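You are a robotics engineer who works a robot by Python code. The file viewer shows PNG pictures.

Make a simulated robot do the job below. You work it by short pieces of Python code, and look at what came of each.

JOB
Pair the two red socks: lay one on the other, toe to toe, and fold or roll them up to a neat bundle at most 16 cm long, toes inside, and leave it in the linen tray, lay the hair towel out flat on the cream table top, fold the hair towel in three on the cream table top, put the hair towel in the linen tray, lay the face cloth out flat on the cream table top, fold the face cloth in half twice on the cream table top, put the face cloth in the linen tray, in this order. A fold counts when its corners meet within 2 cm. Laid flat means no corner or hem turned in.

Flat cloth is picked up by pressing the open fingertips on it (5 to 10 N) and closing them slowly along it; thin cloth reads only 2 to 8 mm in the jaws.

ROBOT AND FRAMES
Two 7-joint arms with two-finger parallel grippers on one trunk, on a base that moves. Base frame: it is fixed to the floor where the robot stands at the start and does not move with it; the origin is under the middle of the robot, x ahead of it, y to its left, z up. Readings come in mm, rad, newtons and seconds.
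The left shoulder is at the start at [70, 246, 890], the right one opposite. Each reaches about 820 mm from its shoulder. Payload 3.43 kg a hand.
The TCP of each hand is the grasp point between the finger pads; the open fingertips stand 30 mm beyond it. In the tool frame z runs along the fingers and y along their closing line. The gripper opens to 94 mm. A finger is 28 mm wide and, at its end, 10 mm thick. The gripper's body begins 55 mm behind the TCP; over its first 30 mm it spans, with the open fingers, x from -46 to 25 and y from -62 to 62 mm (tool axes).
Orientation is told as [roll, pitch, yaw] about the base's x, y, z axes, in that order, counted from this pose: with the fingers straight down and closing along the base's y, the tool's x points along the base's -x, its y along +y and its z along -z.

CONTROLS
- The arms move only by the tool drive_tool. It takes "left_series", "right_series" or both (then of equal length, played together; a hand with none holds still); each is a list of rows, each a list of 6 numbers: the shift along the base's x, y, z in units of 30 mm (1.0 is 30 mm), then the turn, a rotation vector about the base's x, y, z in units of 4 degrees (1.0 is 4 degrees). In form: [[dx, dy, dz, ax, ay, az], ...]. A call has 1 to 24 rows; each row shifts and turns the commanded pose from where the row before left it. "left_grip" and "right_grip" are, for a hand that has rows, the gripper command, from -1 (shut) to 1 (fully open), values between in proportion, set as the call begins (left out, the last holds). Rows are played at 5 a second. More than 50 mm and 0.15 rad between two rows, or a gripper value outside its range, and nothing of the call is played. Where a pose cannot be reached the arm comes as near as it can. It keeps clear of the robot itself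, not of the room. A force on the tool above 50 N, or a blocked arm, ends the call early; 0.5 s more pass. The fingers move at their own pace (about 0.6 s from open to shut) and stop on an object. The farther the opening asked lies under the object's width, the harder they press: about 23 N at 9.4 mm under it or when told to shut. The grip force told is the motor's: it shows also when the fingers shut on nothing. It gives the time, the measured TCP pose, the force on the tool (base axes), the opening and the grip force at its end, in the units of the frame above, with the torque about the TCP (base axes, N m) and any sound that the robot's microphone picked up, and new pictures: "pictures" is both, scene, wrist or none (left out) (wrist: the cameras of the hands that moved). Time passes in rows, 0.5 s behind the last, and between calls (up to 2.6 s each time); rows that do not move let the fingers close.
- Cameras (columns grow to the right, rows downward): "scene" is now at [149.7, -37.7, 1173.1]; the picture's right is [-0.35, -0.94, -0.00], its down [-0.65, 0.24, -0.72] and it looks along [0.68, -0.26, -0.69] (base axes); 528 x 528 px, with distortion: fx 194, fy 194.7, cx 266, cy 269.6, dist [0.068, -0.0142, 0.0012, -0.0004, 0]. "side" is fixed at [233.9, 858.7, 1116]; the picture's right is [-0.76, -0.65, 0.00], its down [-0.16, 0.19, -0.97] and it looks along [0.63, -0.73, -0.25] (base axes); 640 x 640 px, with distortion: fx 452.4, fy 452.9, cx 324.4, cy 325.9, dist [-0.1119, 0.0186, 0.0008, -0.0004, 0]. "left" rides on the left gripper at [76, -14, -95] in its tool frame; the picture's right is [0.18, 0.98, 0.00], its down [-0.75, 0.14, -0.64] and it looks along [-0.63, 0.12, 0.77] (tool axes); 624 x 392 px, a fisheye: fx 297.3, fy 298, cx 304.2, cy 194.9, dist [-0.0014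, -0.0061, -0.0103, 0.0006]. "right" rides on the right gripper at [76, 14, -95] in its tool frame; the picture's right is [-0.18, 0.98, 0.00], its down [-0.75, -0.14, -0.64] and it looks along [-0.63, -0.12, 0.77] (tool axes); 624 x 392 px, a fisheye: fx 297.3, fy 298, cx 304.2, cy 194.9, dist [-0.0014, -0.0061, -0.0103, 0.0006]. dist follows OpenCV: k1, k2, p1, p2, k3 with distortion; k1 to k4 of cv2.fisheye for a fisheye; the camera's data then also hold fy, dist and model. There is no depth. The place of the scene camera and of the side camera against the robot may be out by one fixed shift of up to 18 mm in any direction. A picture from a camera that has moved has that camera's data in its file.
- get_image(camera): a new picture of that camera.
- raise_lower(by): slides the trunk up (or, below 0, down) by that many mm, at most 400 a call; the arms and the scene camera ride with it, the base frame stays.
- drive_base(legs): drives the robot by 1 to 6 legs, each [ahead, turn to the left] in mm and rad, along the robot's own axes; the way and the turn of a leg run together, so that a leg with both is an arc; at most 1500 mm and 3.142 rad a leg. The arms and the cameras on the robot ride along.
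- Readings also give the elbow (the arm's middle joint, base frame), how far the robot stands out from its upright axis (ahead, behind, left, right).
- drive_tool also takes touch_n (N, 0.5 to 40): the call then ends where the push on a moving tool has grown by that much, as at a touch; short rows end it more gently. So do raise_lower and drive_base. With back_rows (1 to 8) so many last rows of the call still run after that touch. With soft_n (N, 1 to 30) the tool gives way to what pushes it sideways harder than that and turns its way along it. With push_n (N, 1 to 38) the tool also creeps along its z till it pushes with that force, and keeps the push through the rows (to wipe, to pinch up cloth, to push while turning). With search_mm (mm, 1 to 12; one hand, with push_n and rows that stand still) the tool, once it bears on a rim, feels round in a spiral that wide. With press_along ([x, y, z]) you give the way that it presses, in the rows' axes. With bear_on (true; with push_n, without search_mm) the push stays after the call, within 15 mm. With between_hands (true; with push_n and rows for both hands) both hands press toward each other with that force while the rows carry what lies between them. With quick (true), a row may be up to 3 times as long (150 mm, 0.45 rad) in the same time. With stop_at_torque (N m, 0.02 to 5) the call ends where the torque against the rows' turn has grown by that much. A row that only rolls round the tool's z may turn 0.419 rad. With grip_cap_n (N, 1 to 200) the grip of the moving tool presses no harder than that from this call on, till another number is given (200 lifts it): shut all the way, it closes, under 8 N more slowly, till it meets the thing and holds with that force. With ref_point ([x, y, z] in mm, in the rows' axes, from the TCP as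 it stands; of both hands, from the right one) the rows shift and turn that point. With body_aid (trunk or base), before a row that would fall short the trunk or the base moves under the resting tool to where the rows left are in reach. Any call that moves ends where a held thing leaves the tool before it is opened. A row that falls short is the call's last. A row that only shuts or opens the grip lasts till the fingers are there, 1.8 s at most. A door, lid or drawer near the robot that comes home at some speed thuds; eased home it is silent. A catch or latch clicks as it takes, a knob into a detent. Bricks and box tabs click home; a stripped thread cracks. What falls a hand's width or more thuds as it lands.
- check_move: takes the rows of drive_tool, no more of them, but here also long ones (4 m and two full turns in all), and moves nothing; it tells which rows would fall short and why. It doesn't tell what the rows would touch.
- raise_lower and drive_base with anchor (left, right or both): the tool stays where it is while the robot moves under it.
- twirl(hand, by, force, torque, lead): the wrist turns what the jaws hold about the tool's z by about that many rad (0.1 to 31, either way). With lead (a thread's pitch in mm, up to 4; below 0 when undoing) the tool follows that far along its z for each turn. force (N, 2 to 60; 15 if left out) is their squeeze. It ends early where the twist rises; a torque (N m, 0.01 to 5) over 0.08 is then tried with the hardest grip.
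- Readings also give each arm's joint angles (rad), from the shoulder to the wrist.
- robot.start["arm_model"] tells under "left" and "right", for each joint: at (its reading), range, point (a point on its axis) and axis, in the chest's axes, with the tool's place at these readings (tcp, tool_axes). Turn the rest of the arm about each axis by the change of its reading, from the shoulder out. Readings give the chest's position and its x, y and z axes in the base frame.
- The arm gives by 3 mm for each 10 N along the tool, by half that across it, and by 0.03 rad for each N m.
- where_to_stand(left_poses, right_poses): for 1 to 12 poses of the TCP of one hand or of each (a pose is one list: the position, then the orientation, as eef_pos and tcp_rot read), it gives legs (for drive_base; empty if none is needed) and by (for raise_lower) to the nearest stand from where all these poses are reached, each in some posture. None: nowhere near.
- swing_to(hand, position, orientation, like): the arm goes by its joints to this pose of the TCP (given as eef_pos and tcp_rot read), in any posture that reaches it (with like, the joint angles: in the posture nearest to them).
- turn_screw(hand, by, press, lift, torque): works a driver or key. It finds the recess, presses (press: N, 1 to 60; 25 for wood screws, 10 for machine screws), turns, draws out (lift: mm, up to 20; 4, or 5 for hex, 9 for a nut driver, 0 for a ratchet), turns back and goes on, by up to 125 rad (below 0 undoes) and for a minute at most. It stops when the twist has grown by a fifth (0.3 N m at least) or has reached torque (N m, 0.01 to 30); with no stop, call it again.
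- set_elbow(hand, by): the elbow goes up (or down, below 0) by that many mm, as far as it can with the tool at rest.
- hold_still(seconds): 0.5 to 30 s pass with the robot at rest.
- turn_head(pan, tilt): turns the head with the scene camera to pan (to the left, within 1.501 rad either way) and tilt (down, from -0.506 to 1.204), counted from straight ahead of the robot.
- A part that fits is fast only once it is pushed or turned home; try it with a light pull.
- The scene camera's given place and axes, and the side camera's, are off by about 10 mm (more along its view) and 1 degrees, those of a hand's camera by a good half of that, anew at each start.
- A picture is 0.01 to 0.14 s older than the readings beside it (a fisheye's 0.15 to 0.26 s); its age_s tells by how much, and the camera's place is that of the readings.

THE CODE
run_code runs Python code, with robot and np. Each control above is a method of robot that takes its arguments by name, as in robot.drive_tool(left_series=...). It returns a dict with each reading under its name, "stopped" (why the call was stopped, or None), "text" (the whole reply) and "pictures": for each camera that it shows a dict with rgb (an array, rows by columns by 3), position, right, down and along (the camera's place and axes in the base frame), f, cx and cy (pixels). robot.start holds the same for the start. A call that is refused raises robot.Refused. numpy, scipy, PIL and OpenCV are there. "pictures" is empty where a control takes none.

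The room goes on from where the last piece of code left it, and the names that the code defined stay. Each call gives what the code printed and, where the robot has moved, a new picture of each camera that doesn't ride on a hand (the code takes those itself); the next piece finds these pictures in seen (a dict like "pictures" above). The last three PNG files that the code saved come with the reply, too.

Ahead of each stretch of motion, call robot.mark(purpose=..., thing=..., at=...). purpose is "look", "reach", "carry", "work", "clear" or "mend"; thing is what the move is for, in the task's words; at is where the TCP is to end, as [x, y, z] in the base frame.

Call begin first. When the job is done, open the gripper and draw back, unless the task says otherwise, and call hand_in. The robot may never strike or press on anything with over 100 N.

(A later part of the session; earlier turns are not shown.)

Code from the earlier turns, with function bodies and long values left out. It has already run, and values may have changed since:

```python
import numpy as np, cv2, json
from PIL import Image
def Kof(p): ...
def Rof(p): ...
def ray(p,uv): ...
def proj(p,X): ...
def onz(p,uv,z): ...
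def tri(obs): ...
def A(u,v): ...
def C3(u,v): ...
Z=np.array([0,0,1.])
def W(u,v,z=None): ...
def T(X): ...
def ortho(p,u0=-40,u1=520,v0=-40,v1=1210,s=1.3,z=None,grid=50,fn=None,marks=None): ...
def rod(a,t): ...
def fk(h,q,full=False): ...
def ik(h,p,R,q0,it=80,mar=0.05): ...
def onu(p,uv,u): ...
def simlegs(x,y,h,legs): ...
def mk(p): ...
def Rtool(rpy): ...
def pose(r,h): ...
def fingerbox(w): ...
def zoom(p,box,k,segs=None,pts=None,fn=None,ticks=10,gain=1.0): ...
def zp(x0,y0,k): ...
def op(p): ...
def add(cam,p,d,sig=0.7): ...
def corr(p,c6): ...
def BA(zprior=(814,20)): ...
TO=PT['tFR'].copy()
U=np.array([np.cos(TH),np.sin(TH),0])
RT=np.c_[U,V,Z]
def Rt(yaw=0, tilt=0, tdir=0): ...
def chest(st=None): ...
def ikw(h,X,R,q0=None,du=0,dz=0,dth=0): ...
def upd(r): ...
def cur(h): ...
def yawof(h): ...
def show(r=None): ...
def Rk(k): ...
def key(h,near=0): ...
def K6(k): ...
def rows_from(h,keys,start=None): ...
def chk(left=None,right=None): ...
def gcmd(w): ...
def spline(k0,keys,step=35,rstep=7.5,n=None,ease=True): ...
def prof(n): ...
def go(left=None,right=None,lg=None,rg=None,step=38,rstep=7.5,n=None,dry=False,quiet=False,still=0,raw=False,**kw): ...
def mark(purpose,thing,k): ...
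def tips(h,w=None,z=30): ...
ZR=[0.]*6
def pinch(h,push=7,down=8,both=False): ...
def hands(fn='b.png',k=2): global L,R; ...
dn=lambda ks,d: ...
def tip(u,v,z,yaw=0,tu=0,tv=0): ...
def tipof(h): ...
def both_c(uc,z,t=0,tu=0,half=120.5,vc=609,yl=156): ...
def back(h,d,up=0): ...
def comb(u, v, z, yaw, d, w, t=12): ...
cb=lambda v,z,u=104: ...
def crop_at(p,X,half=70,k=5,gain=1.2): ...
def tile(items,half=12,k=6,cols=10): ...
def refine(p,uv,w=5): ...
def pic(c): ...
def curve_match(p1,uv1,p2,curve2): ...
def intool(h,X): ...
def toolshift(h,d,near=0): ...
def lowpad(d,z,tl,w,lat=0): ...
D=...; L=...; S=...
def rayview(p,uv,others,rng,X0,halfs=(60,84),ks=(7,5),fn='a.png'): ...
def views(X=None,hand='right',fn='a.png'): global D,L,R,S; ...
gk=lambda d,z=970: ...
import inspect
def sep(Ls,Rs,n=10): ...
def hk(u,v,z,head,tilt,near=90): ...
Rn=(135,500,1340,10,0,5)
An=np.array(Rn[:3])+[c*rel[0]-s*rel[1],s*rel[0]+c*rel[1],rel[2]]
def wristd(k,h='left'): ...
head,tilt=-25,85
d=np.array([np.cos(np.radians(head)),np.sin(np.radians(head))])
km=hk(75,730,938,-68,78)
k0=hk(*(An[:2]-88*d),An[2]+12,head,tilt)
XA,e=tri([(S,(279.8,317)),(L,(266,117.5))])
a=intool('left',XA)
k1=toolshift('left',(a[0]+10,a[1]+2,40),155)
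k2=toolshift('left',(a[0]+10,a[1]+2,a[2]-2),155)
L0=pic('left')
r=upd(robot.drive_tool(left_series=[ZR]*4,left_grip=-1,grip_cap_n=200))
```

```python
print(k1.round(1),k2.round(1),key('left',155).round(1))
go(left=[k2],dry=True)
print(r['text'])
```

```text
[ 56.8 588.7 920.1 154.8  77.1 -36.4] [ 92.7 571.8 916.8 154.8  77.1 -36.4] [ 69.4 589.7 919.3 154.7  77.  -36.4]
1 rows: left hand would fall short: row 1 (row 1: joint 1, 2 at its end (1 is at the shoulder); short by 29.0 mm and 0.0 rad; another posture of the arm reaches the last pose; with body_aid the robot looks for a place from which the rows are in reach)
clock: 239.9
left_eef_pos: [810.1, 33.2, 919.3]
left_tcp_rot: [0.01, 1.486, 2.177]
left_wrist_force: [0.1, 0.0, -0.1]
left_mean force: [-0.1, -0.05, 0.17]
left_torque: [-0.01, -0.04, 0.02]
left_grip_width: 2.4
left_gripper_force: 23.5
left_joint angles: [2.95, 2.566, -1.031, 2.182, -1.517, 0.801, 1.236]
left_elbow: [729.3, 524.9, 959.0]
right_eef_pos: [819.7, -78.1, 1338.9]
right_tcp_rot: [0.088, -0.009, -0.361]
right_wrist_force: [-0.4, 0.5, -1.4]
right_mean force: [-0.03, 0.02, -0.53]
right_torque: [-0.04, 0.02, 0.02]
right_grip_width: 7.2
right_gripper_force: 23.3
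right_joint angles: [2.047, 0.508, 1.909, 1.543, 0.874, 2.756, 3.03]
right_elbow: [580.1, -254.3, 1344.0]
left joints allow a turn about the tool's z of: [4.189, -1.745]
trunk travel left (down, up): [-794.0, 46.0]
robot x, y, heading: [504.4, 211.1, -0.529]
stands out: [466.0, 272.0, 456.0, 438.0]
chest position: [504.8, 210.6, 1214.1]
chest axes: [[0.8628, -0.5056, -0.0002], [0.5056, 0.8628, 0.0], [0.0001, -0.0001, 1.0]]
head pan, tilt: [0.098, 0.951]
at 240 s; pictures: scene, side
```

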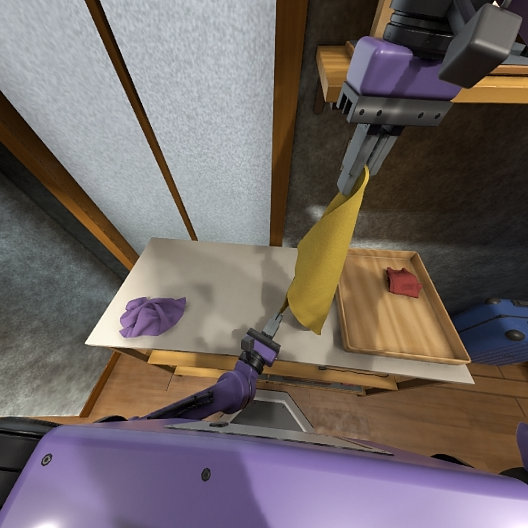

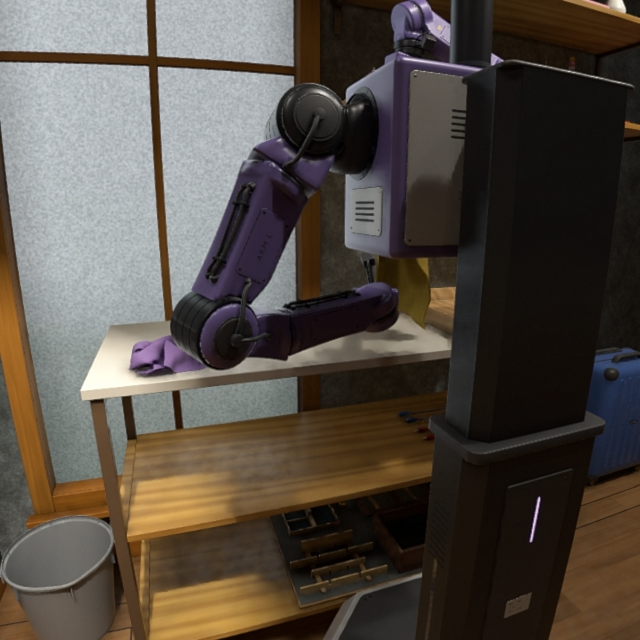

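```python
src=inspect.getsource(go).replace("if not quiet or r['stopped']: show(r)","if not quiet or r['stopped'] or 'short' in r['text']: show(r)").replace("if r['stopped']:break","if r['stopped'] or ('short' in r['text'] and i+sz<N): print('CUT');break")
GOSRC=src;exec(src)
dv=key('left',155)[:3]-k2[:3];print(dv)
kR=key('right',10);kR[:3]+=dv
mark('mend','hair towel',kR)
dW=(W(*kR[:3])-cur('right')[0])/30/6
r=upd(robot.drive_tool(left_series=[ZR]*11,right_series=[ZR]*2+[[*map(float,dW),0,0,0]]*6+[ZR]*3,left_grip=gcmd(40)));show(r)
views(W(*An),'left')
```

```text
[-23.29204255  17.9511386    2.51955214]
L uvz [ 69.5 589.8 919.2] yaw,tilt,dir [154.9  85.1 -25.2] w 40.5 gf 0.0 F [0.2, 0.4, -0.4] q [ 2.95  2.57 -1.03  2.18 -1.52  0.8   1.24] elb [-249.  968.  959.]
R uvz [ 119.4  509.7 1343. ] yaw,tilt,dir [ 9.9  5.1 94. ] w 7.2 gf 22.9 F [-0.3, -0.4, -1.2] q [2.01 0.48 1.98 1.57 0.79 2.84 3.03] elb [  26.  232. 1341.]
stopped: None clock 241.8
right hand out of reach, approached as far as the arm can: row 7 (row 7: joint 6, 7 at its end (1 is at the shoulder); short by 5.0 mm and 0.0 rad)
left joints allow a turn about the tool's z of: [4.189, -1.745]
right joints allow a turn about the tool's z of: [0.0, -6.283]
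at 243 s; pictures: scene, side, b.png, a.png
```

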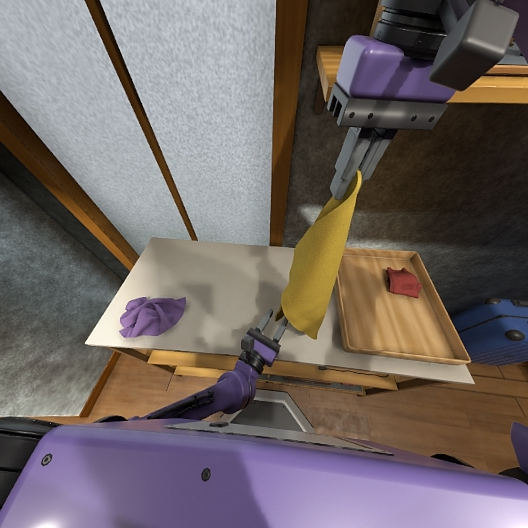

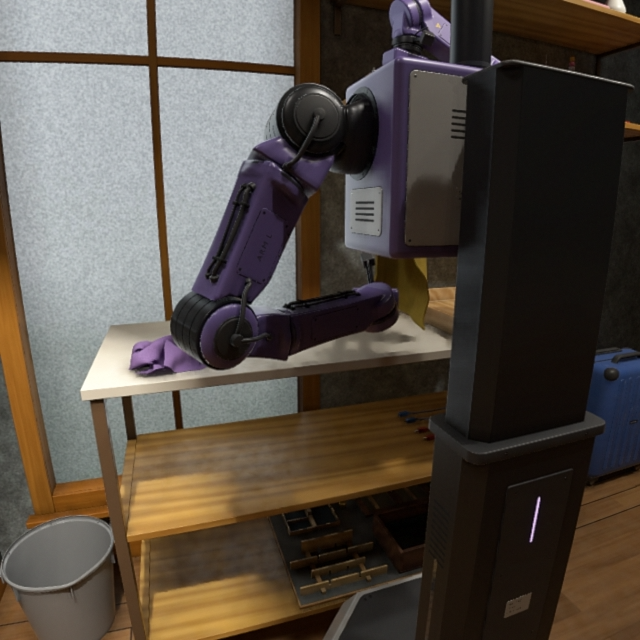

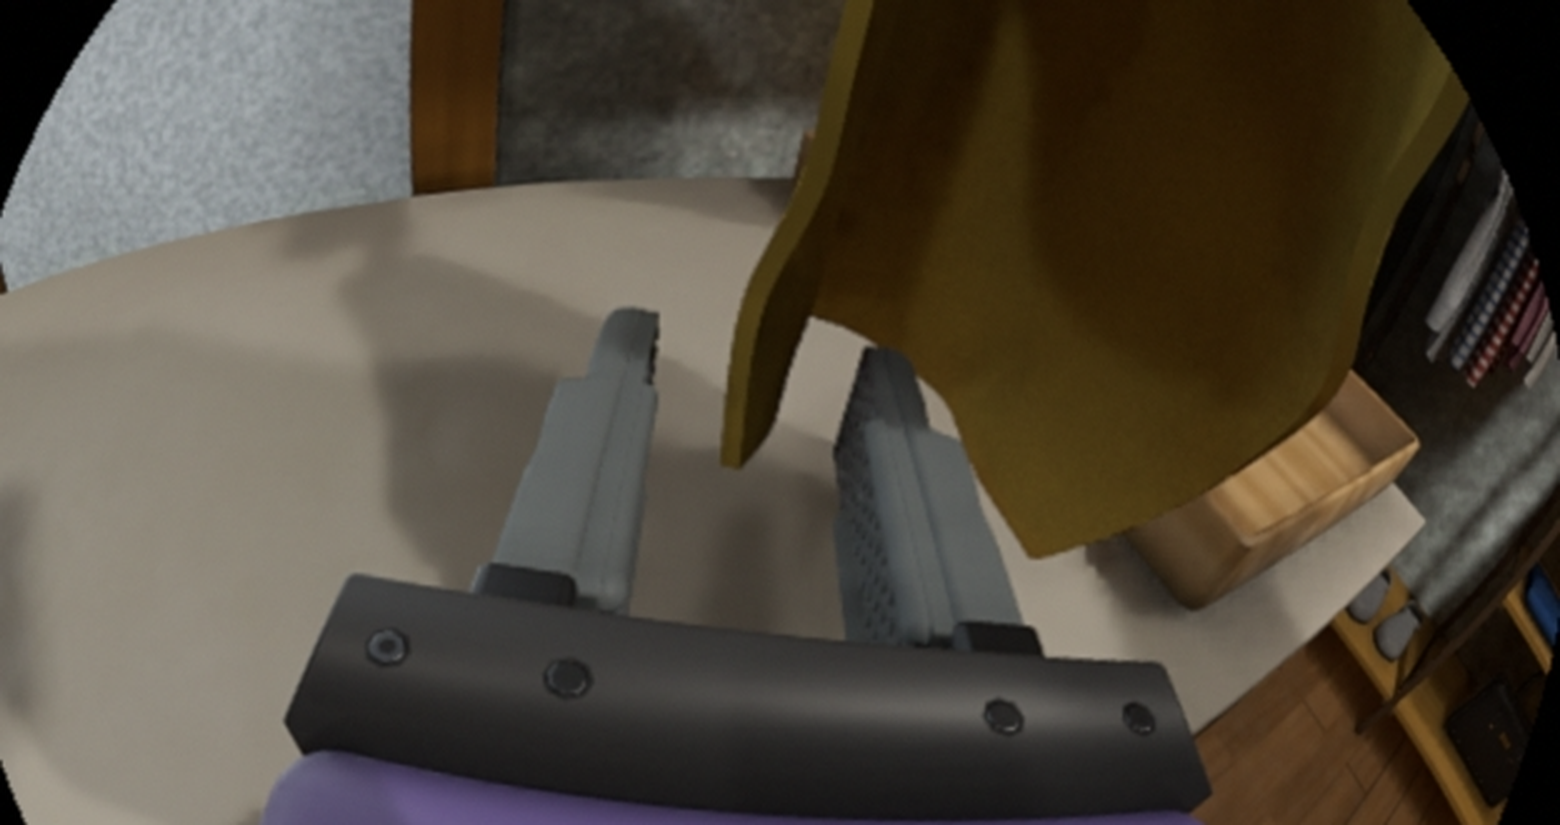

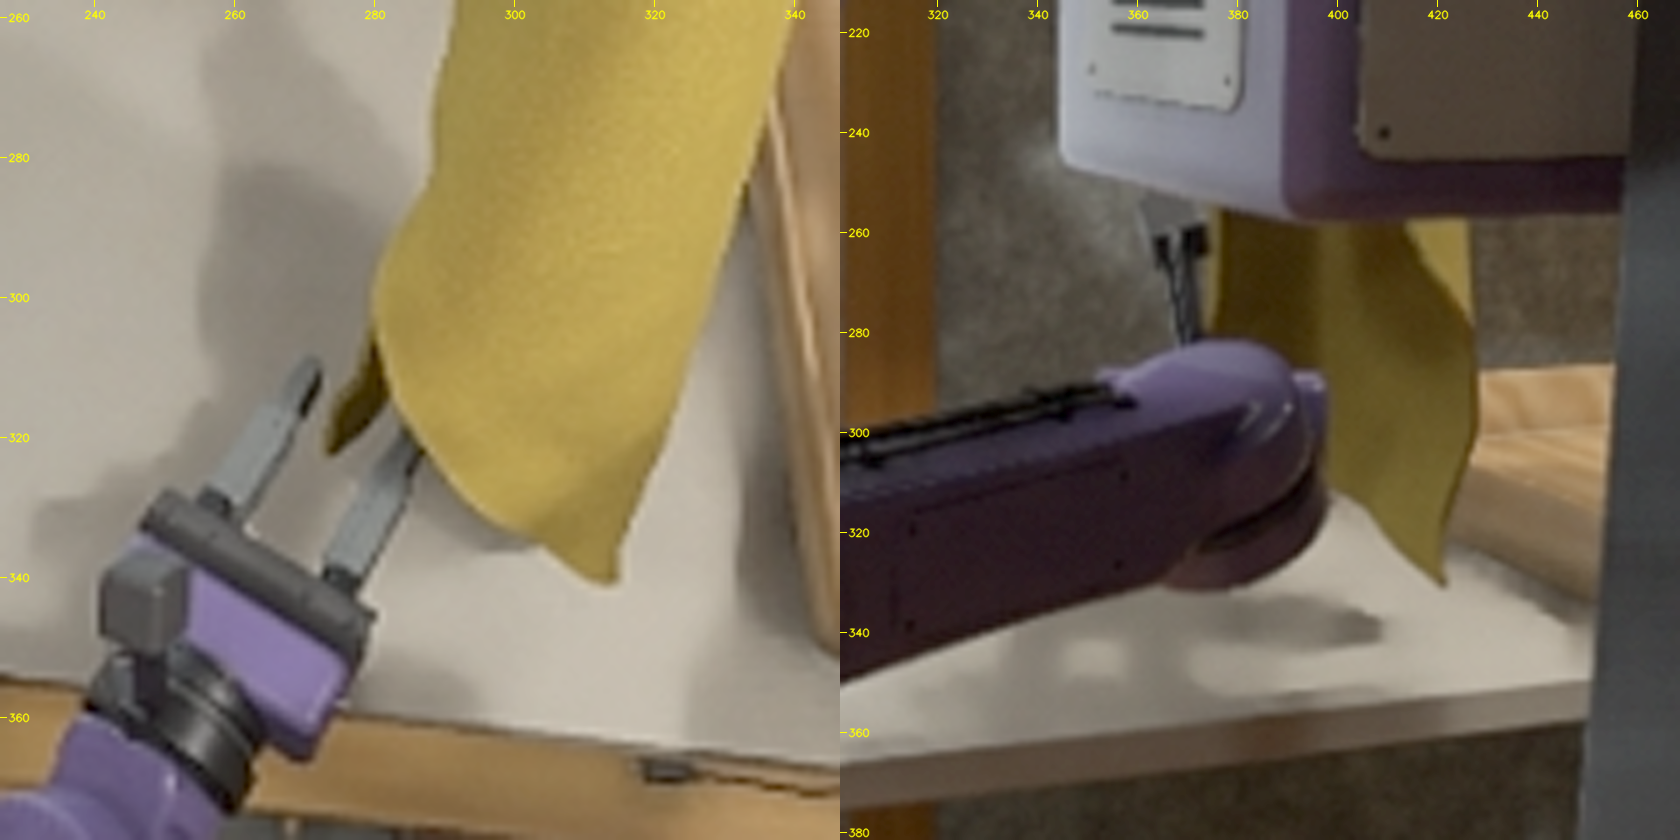

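```python
XA,e=tri([(S,(273.8,322.5)),(L,(293.3,186))]);a=intool('left',XA);print('A',T(XA).round(),e,a.round(1))
if a[2]<14:
    mark('reach','hair towel',key('left',155))
    r=upd(robot.drive_tool(left_series=[ZR]*3,left_grip=-1));show(r)
    views(W(*An),'left')
```

```text
A [ 71. 590. 920.] [0.37221502088487224, 2.4200378593771426] [ 1.1 -1.2  1.2]
L uvz [ 71.7 589.9 919.2] yaw,tilt,dir [154.9  85.1 -25.2] w 3.3 gf 23.1 F [1.4, 0.0, 0.5] q [ 2.95  2.57 -1.03  2.18 -1.52  0.8   1.24] elb [-249.  968.  959.]
R uvz [ 119.4  509.7 1342.8] yaw,tilt,dir [ 9.9  5.1 94. ] w 7.2 gf 23.2 F [0.1, 0.1, -1.2] q [2.01 0.48 1.98 1.57 0.79 2.84 3.03] elb [  26.  232. 1341.]
stopped: None clock 243.7
left joints allow a turn about the tool's z of: [4.189, -1.745]
at 245 s; pictures: scene, side, b.png, a.png
```

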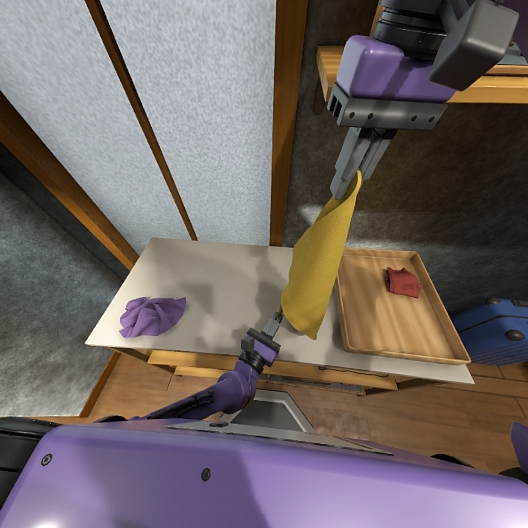

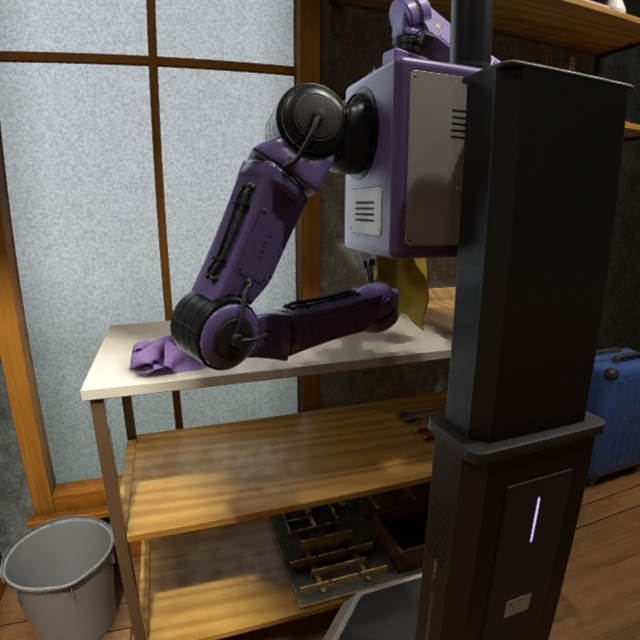

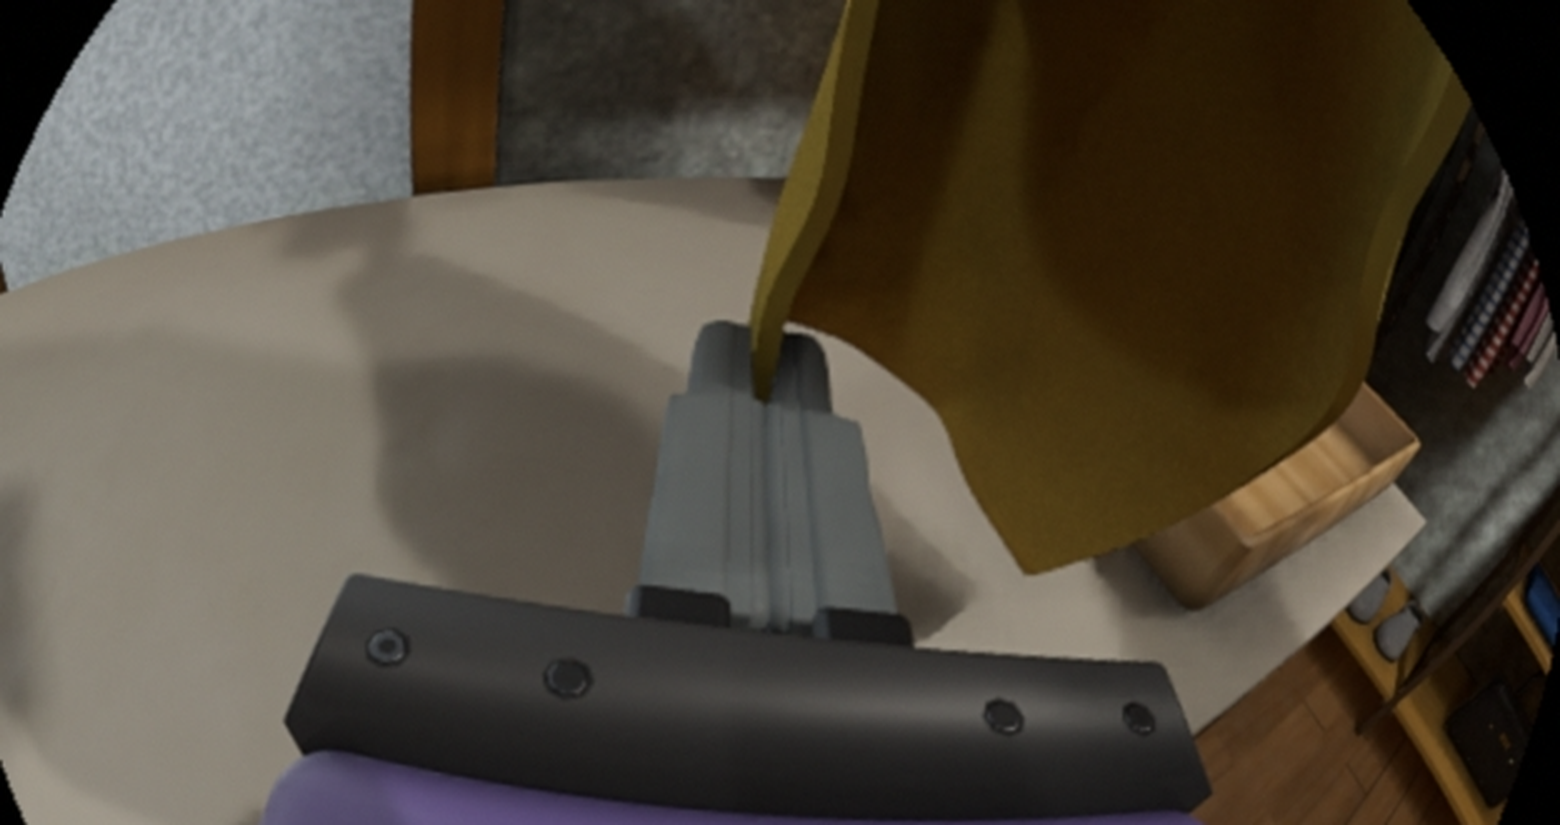

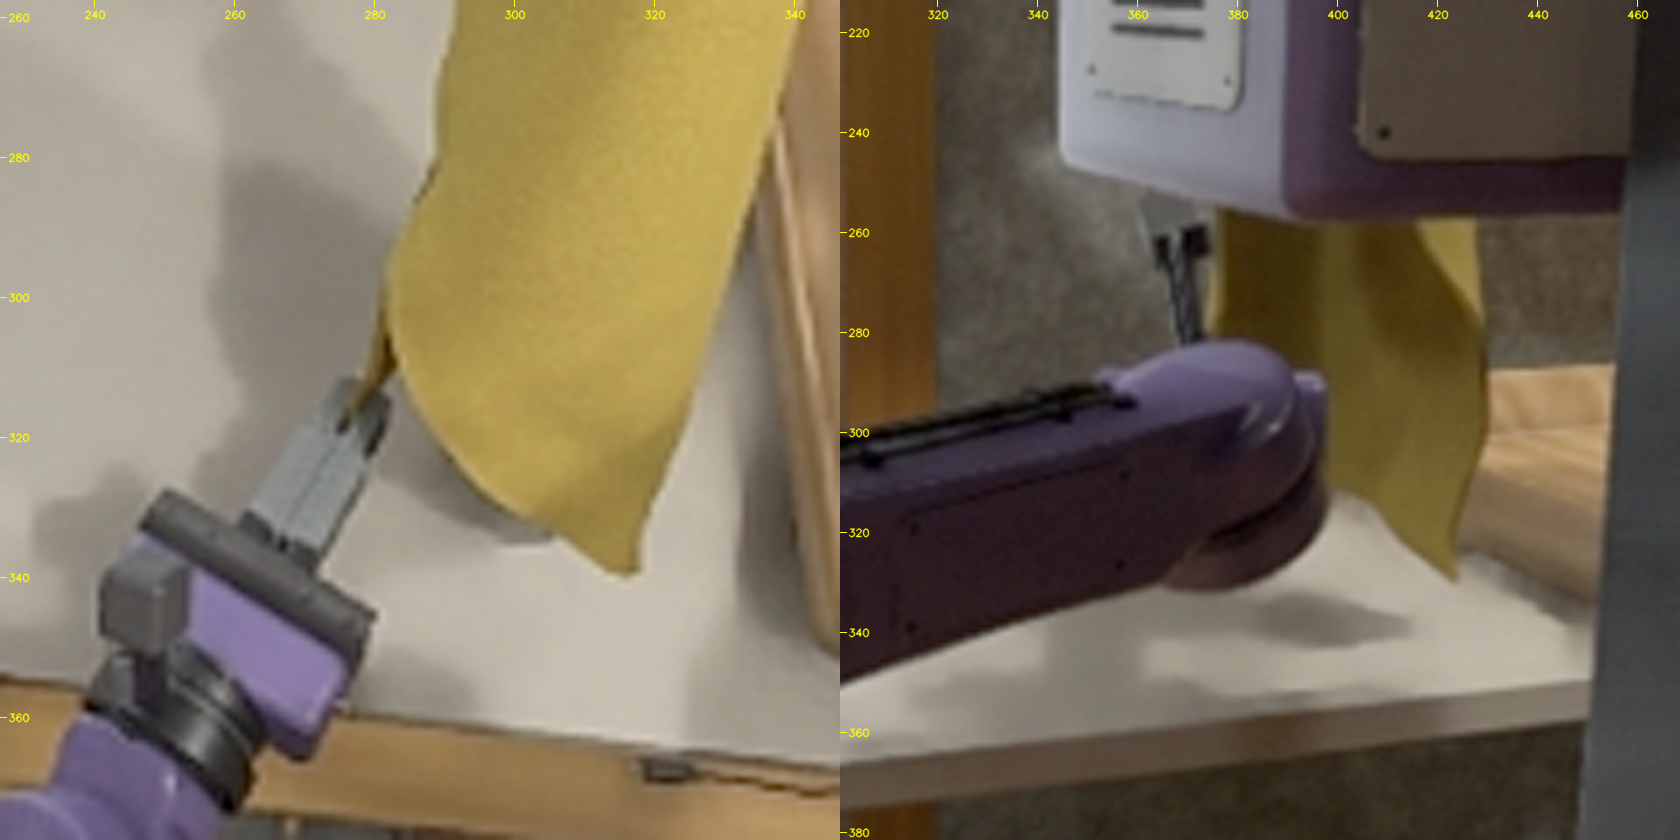

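```python
def hk2(u,v,z,head,tilt,yaw): return (u,v,z,yaw,tilt*np.cos(np.radians(head)),tilt*np.sin(np.radians(head)))
L3=[hk(115,660,985,-50,68),(200,770,1075,105,8,-32),(310,845,1100,90,14,-6),(395,868,1092,90,20,0)]
R3=[(135,495,1325,28,5,14),(175,470,1255,50,14,34),(290,455,1145,62,26,56),hk2(395,452,1092,65,70,65)]
print(sep(L3,R3))
go(left=L3,right=R3,dry=True)
L4=[(300,872,1020,90,26,-3),(180,874,915,90,30,-8),(80,875,846,90,32,-14)]
R4=[hk2(300,452,1020,70,62,95),hk2(180,452,915,76,50,135),hk2(72,452,848,82,40,168)]
go(left=L3+L4,right=R3+R4,dry=True)
print([wristd(k) for k in L4],[wristd(k,'right') for k in R4])
```

```text
[434. 414. 392. 368. 344. 328. 326. 342. 372. 398. 416.]
23 rows: left hand would fall short: row 10, 11, 12, 13, 14, 15, 16, 17, 18, 19, 20, 21, 22, 23 (row 10: joint 1, 2 at its end (1 is at the shoulder); short by 21.0 mm and 0.105 rad; another posture of the arm reaches the last pose; with body_aid the robot looks for a place from which the rows are in reach)
35 rows: left hand would fall short: row 5, 6, 7, 8, 9, 10, 11, 12, 13, 14, 15 (row 5: joint 1, 2 at its end (1 is at the shoulder); short by 21.0 mm and 0.105 rad; another posture of the arm reaches the last pose; with body_aid the robot looks for a place from which the rows are in reach)
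[(array([ 217.,  882., 1191.]), 434), (array([  85.,  899., 1078.]), 334), (array([ -20.,  919., 1002.]), 297)] [(array([ 243.,  294., 1109.]), 470), (array([ 145.,  311., 1037.]), 399), (array([ 55., 331., 994.]), 345)]
at 245 s; pictures: scene, side
```

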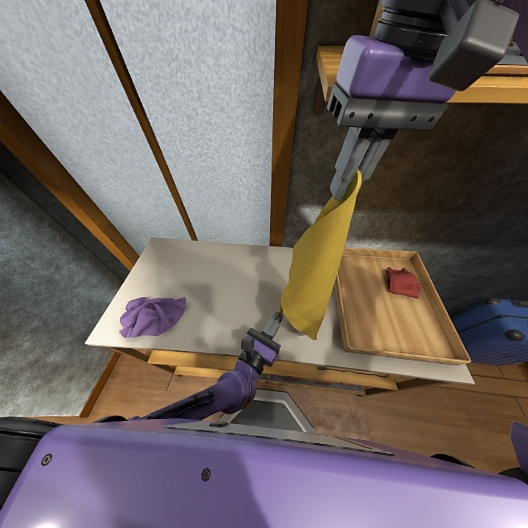

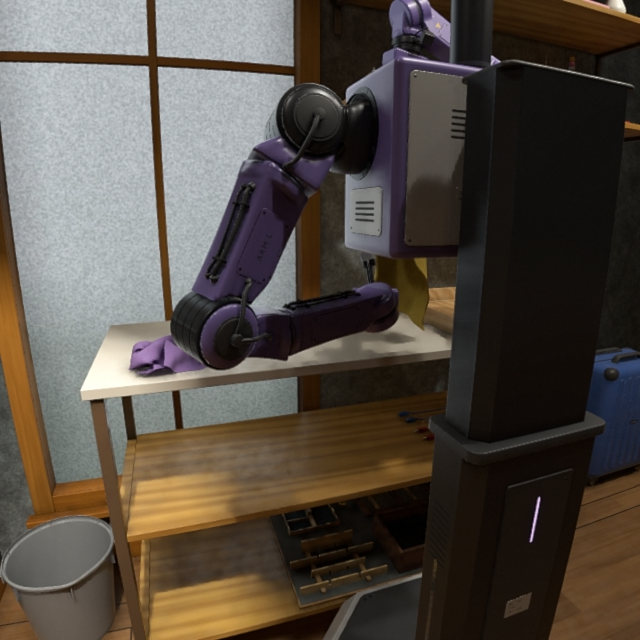

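```python
V={'a':[hk(80,700,955,-62,76),(115,825,1030,90,0,-52),(260,862,1095,90,10,-18),(395,868,1092,90,20,0)],
'b':[hk(85,690,965,-62,72),(135,810,1060,90,0,-40),(260,862,1100,90,10,-12),(395,868,1092,90,20,0)],
'c':[hk(85,690,975,-70,72),(125,800,1070,80,-8,-45),(250,862,1105,90,8,-12),(395,868,1092,90,20,0)],
'd':[hk(75,720,940,-68,78),(104,848,1020,90,0,-55),(250,868,1095,90,6,-15),(395,868,1092,90,20,0)]}
for n_,Lk in V.items():
    print(n_,sep(Lk,R3),[wristd(k)[1] for k in Lk],end=' ');go(left=Lk,right=R3,dry=True)
print([ (j['at'],j['range']) for j in robot.start['arm_model']['left']['joints']] if 'joints' in robot.start['arm_model']['left'] else robot.start['arm_model']['left'])
```

```text
Traceback (most recent call last):
  File "code91", line 6, in <module>
    print(n_,sep(Lk,R3),[wristd(k)[1] for k in Lk],end=' ');go(left=Lk,right=R3,dry=True)
             ~~~^^^^^^^
  File "code78", line 2, in sep
    fl,a=spline(key('left',Ls[0][3]),[K6(k) for k in Ls],38,7.5);fr,b=spline(key('right',Rs[0][3]),[K6(k) for k in Rs],38,7.5)
                ~~~^^^^^^^^^^^^^^^^^
  File "code14", line 29, in key
    return np.r_[T(ST[h+'_eef_pos']),y,t*np.cos(np.radians(d)),t*np.sin(np.radians(d))]
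                 ~^^^^^^^^^^^^^^^^^^
  File "code4", line 7, in T
    X=np.array(X,float); d=X-TO; return np.stack([d@U,d@V,X[...,2]],-1)
                                                      ~^~
ValueError: matmul: Input operand 1 does not have enough dimensions (has 0, gufunc core with signature (n?,k),(k,m?)->(n?,m?) requires 1)
at 245 s; pictures: none, as the robot has not moved
```

```python
VAR=V;V=RT[:,1].copy();print(U,V,Z,TO,key('left',155).round(1))
for n_,Lk in VAR.items():
    print(n_,sep(Lk,R3),[wristd(k)[1] for k in Lk],end=' ');go(left=Lk,right=R3,dry=True)
print(robot.start['arm_model']['left'])
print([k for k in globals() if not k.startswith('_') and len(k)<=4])
```

```text
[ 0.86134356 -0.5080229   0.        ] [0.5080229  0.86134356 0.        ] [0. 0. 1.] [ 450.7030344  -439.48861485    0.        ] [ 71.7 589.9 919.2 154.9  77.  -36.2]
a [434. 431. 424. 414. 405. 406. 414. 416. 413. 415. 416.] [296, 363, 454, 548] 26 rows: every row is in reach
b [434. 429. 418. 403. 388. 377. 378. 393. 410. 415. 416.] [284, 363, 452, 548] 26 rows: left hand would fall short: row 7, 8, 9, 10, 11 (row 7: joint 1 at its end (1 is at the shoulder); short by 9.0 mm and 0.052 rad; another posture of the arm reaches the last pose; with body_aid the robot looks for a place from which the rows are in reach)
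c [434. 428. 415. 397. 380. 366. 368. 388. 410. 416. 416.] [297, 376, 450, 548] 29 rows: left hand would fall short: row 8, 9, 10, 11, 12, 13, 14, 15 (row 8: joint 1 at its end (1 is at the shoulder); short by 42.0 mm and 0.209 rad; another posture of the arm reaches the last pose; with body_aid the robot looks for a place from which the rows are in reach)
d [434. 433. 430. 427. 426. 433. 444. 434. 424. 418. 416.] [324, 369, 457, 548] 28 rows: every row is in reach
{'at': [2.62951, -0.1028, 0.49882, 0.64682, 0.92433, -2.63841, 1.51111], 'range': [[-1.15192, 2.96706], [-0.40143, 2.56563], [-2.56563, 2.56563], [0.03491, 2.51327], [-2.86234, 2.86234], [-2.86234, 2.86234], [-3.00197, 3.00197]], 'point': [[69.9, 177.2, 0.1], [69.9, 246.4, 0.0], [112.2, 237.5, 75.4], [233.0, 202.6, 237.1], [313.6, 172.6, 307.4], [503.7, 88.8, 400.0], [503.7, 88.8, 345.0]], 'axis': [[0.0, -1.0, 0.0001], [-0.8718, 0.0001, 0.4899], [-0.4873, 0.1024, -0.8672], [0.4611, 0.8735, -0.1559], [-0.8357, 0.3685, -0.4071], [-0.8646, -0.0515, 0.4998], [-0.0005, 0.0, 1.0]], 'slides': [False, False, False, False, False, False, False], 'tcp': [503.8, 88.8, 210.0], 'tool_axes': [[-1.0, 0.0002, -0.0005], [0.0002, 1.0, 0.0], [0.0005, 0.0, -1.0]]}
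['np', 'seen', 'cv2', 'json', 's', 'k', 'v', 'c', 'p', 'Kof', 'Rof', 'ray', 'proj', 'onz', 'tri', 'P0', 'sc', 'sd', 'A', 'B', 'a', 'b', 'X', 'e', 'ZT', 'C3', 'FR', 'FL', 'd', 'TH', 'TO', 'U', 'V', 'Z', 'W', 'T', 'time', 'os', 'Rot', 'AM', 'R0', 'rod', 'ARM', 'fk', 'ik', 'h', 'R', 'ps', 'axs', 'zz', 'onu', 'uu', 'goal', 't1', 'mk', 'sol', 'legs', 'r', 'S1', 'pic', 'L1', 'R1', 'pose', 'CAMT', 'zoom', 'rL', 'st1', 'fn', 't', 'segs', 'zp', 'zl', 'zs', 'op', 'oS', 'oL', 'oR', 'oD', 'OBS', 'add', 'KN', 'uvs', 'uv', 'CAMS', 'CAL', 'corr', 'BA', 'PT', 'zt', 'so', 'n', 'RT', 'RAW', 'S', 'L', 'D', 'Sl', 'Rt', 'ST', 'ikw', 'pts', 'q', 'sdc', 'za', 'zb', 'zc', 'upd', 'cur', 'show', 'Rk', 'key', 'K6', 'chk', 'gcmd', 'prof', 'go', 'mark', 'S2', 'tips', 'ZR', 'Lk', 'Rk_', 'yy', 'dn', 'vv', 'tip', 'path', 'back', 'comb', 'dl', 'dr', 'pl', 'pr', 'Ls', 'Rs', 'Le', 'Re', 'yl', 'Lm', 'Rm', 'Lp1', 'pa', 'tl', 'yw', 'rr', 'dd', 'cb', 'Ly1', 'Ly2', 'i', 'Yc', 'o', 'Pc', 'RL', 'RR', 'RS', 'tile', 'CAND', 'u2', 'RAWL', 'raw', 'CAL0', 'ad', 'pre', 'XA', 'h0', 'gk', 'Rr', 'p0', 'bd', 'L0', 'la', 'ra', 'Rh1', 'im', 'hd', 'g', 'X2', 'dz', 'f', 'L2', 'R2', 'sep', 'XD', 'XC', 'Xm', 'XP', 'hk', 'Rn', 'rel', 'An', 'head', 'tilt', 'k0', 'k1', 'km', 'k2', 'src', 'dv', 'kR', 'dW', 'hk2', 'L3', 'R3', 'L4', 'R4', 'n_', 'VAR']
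at 245 s; pictures: scene, side
```

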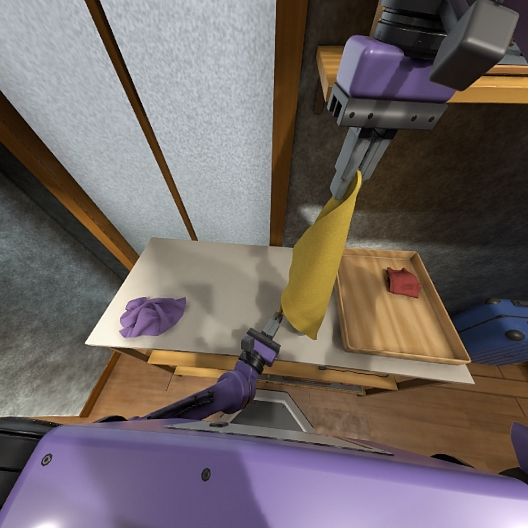

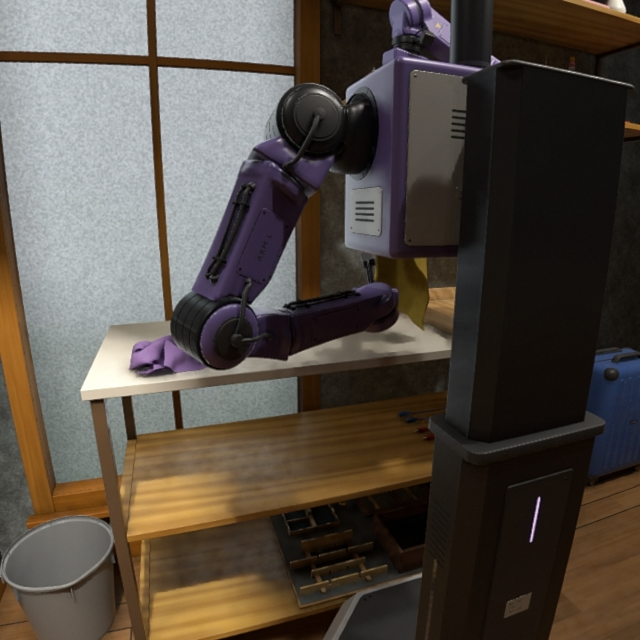

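```python
La=[hk(80,700,955,-62,76),(115,828,1030,90,0,-52)];Ra=[(132,505,1310,28,5,14),(160,488,1228,55,14,36)]
Lb=[(260,862,1095,90,10,-18),(395,868,1095,90,20,0)];Rb=[(280,460,1135,62,26,58),hk2(395,452,1095,65,70,65)]
print(sep(La,Ra))
r=go(left=La,right=Ra,dry=True)
if 'every row' in r['text']:
    mark('work','hair towel',Lb[-1])
    r=go(left=La,right=Ra)
    print(sep(Lb,Rb))
    r=go(left=Lb,right=Rb,dry=True)
    if 'every row' in r['text'] and sep(Lb,Rb).max()<428:
        r=go(left=Lb,right=Rb,step=28)
    views(W(395,660,980),'left');hands()
```

```text
[434. 428. 421. 412. 403. 396. 391. 386. 384. 387. 396.]
17 rows: every row is in reach
L uvz [ 114.   828.  1028.6] yaw,tilt,dir [ 90.   51.9 -89.9] w 3.3 gf 22.6 F [-0.2, -0.6, -0.7] q [ 2.51  1.54  0.42  2.1  -0.42 -1.2   2.1 ] elb [-179. 1121. 1215.]
R uvz [ 159.4  488.5 1226.8] yaw,tilt,dir [55.2 38.7 68.7] w 7.2 gf 23.0 F [0.0, 0.5, -0.1] q [1.16 0.73 2.56 2.08 0.94 2.03 2.72] elb [   6.  161. 1143.]
stopped: None clock 248.7
left joints allow a turn about the tool's z of: [5.061, -2.094]
right joints allow a turn about the tool's z of: [0.175, -5.76]
[396. 391. 391. 393. 398. 402. 406. 409. 412. 415. 416.]
11 rows: every row is in reach
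L uvz [ 393.1  865.5 1096.4] yaw,tilt,dir [89.9 19.8 -0.1] w 3.3 gf 23.1 F [0.3, 0.4, 0.1] q [ 2.2   0.48  0.62  1.21 -0.64 -1.13  2.27] elb [  11.  955. 1348.]
R uvz [ 393.1  451.8 1096.1] yaw,tilt,dir [64.9 70.1 64.8] w 7.2 gf 22.5 F [-0.7, 0.4, -0.3] q [1.06 0.68 2.24 1.28 1.75 1.02 1.88] elb [   7.  179. 1116.]
stopped: None clock 252.2
left joints allow a turn about the tool's z of: [5.585, -1.396]
right joints allow a turn about the tool's z of: [1.222, -4.887]
at 255 s; pictures: scene, side, a.png, b.png
```

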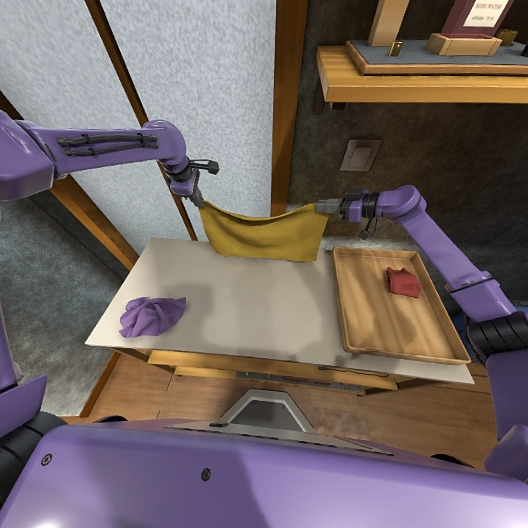

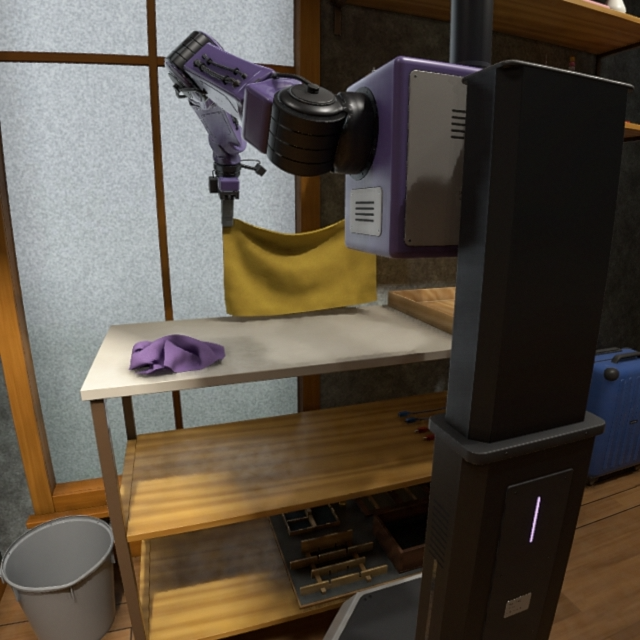

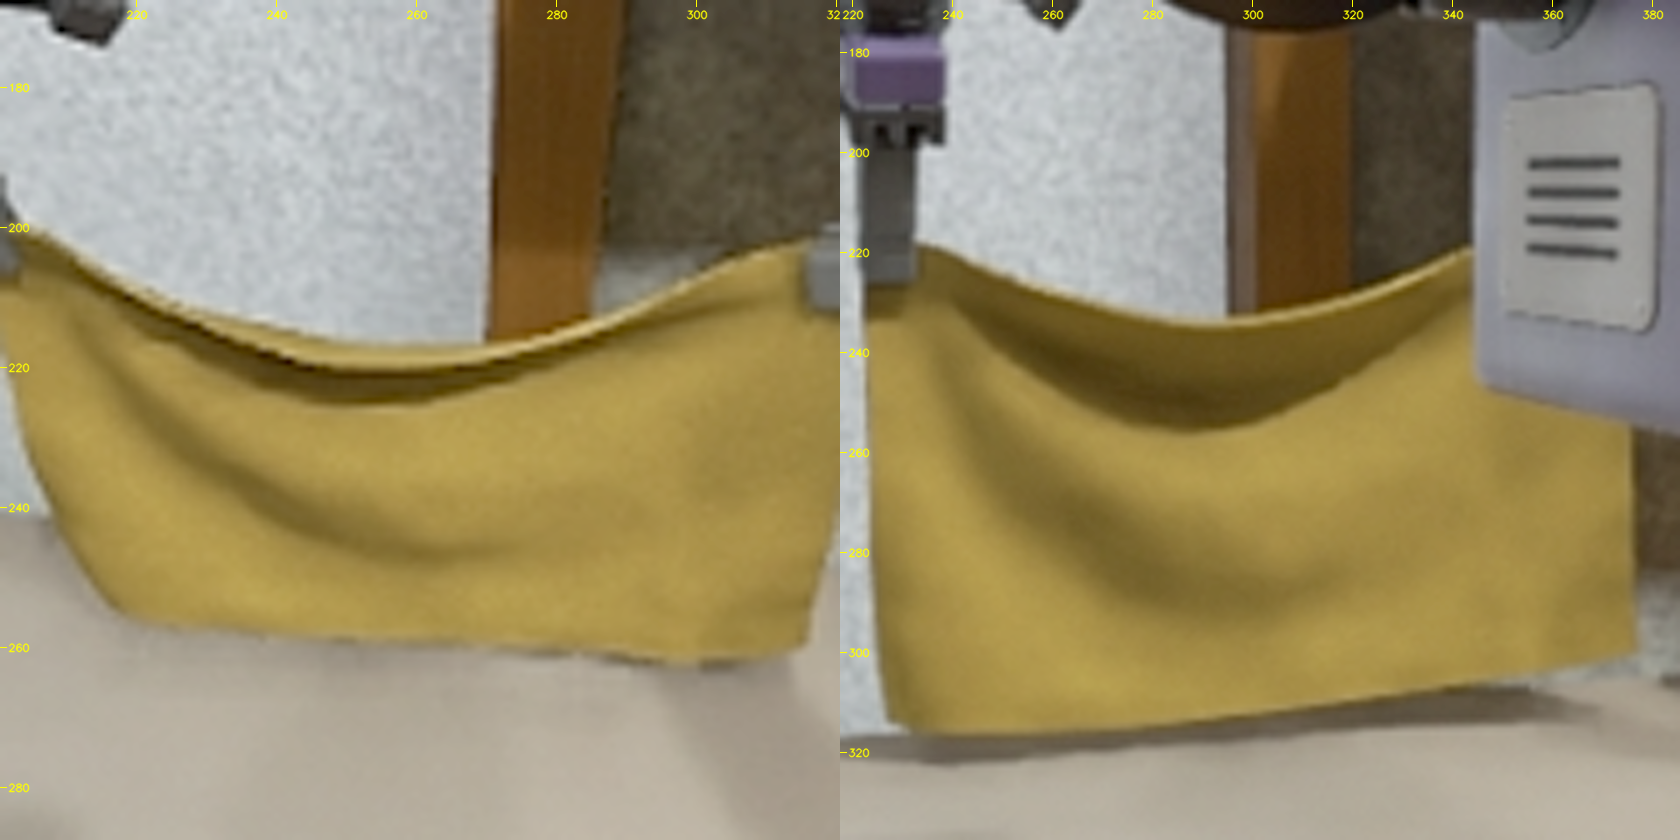

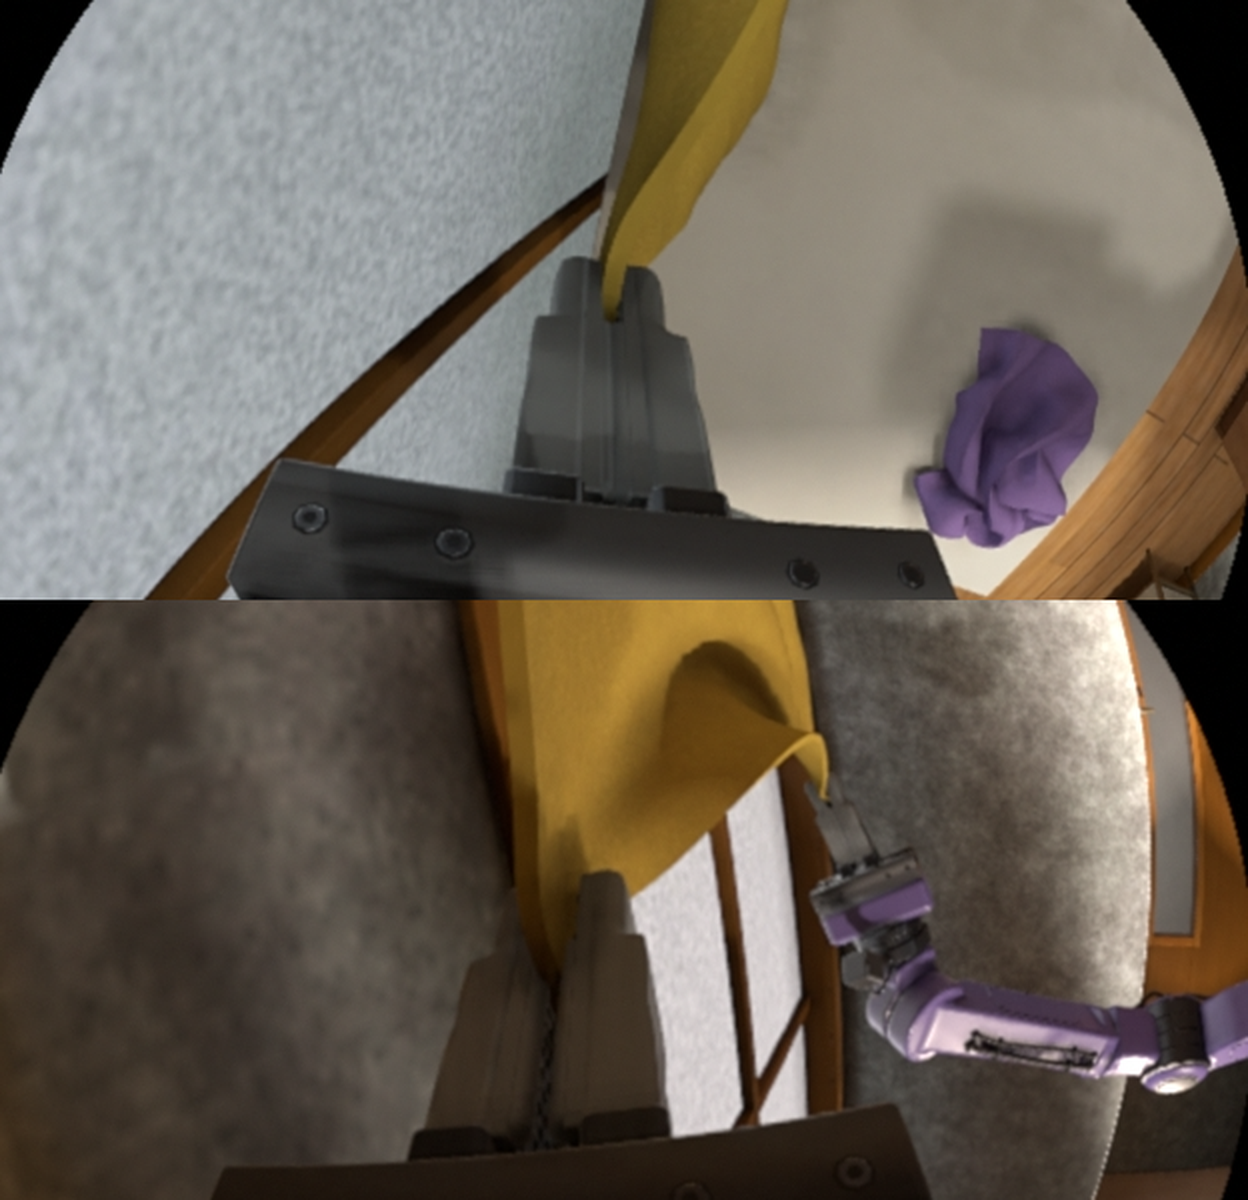

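```python
X1,e1=tri([(S,(218,256)),(D,(227.5,314))]);X2,e2=tri([(S,(315.5,260)),(D,(377,299.5))]);print(T(X1).round(),e1,T(X2).round(),e2,np.linalg.norm(X1-X2))
X3,e=tri([(S,(257,218)),(D,(293,234))]);print('sag',T(X3).round(),e)
L4=[(320,876,1050,90,24,-2),(200,880,945,90,28,-6),(115,882,875,90,30,-10),(72,882,846,90,30,-14)]
R4=[hk2(320,450,1050,68,64,88),hk2(200,449,945,74,53,126),hk2(115,449,877,80,44,156),hk2(68,449,850,82,40,168)]
print(sep(L4,R4));go(left=L4,right=R4,dry=True);print([wristd(k) for k in L4])
```

```text
[390. 865. 819.] [3.354964655484964, 5.207123030926896] [382. 434. 840.] [0.3485868469203809, 0.45578579245452583] 431.5247437103777
sag [ 393.  680. 1034.] [2.2616333683733068, 2.779845673076846]
[414. 421. 426. 428. 429. 430. 431. 432. 433. 433. 433.]
17 rows: every row is in reach
[(array([ 243.,  882., 1223.]), 459), (array([ 111.,  899., 1112.]), 346), (array([  20.,  914., 1037.]), 302), (array([ -22.,  926., 1005.]), 295)]
at 256 s; pictures: scene, side
```

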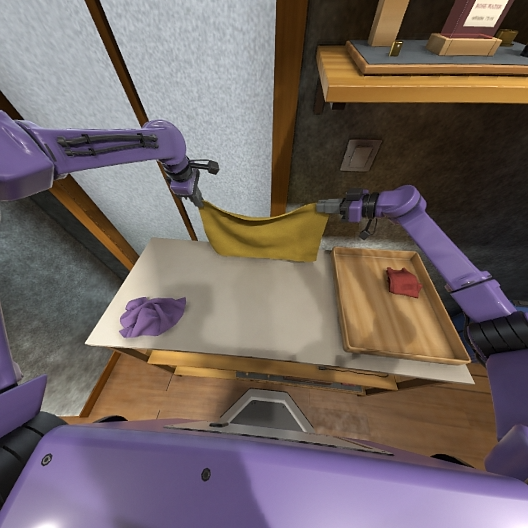

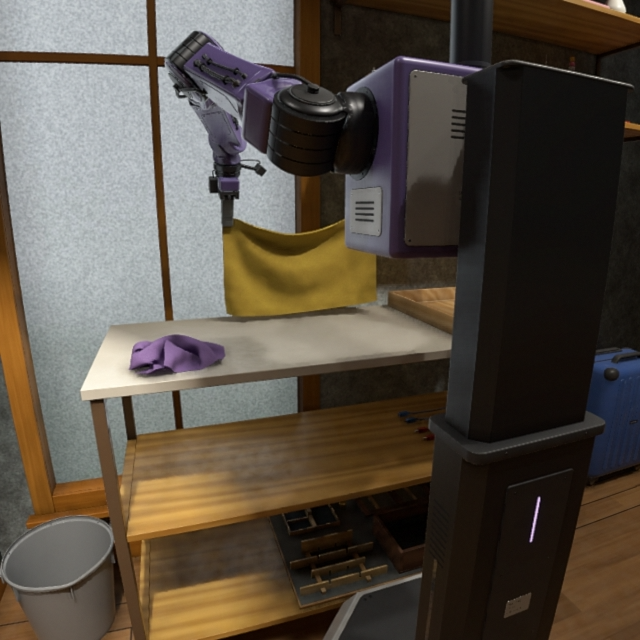

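```python
L4=[(362,872,1062,90,22,-1),(290,876,1015,90,25,-3),(195,878,940,90,28,-6),(115,879,875,90,30,-10),(70,879,846,90,30,-14)]
R4=[hk2(362,451,1058,66,67,76),hk2(290,451,1010,69,61,98),hk2(195,451,937,74,53,128),hk2(113,451,875,80,44,156),hk2(66,451,850,82,40,168)]
r=go(left=L4,right=R4,dry=True,step=26)
if 'every row' in r['text']:
    mark('work','hair towel',L4[-1])
    r=go(left=L4,right=R4,step=26)
    views(W(200,660,820),'left');hands()
    ortho(S,-20,480,330,1000,1.8,fn='c.png')
```

```text
18 rows: every row is in reach
L uvz [ 70.7 880.  844.8] yaw,tilt,dir [ 90.1  33.3 -25. ] w 3.3 gf 23.0 F [-0.7, 0.0, -1.2] q [ 2.13  1.82  0.25  2.35 -2.38 -0.73  2.73] elb [-253. 1115. 1154.]
R uvz [ 68.3 451.1 849. ] yaw,tilt,dir [168.1  39.8  82.5] w 6.6 gf 23.6 F [0.9, 1.3, -0.2] q [0.62 1.23 1.86 2.18 1.2  0.76 0.75] elb [-135.   77. 1117.]
stopped: None clock 260.2
left joints allow a turn about the tool's z of: [5.934, -0.873]
right joints allow a turn about the tool's z of: [2.269, -3.84]
at 261 s; pictures: scene, side, a.png, b.png, c.png
```

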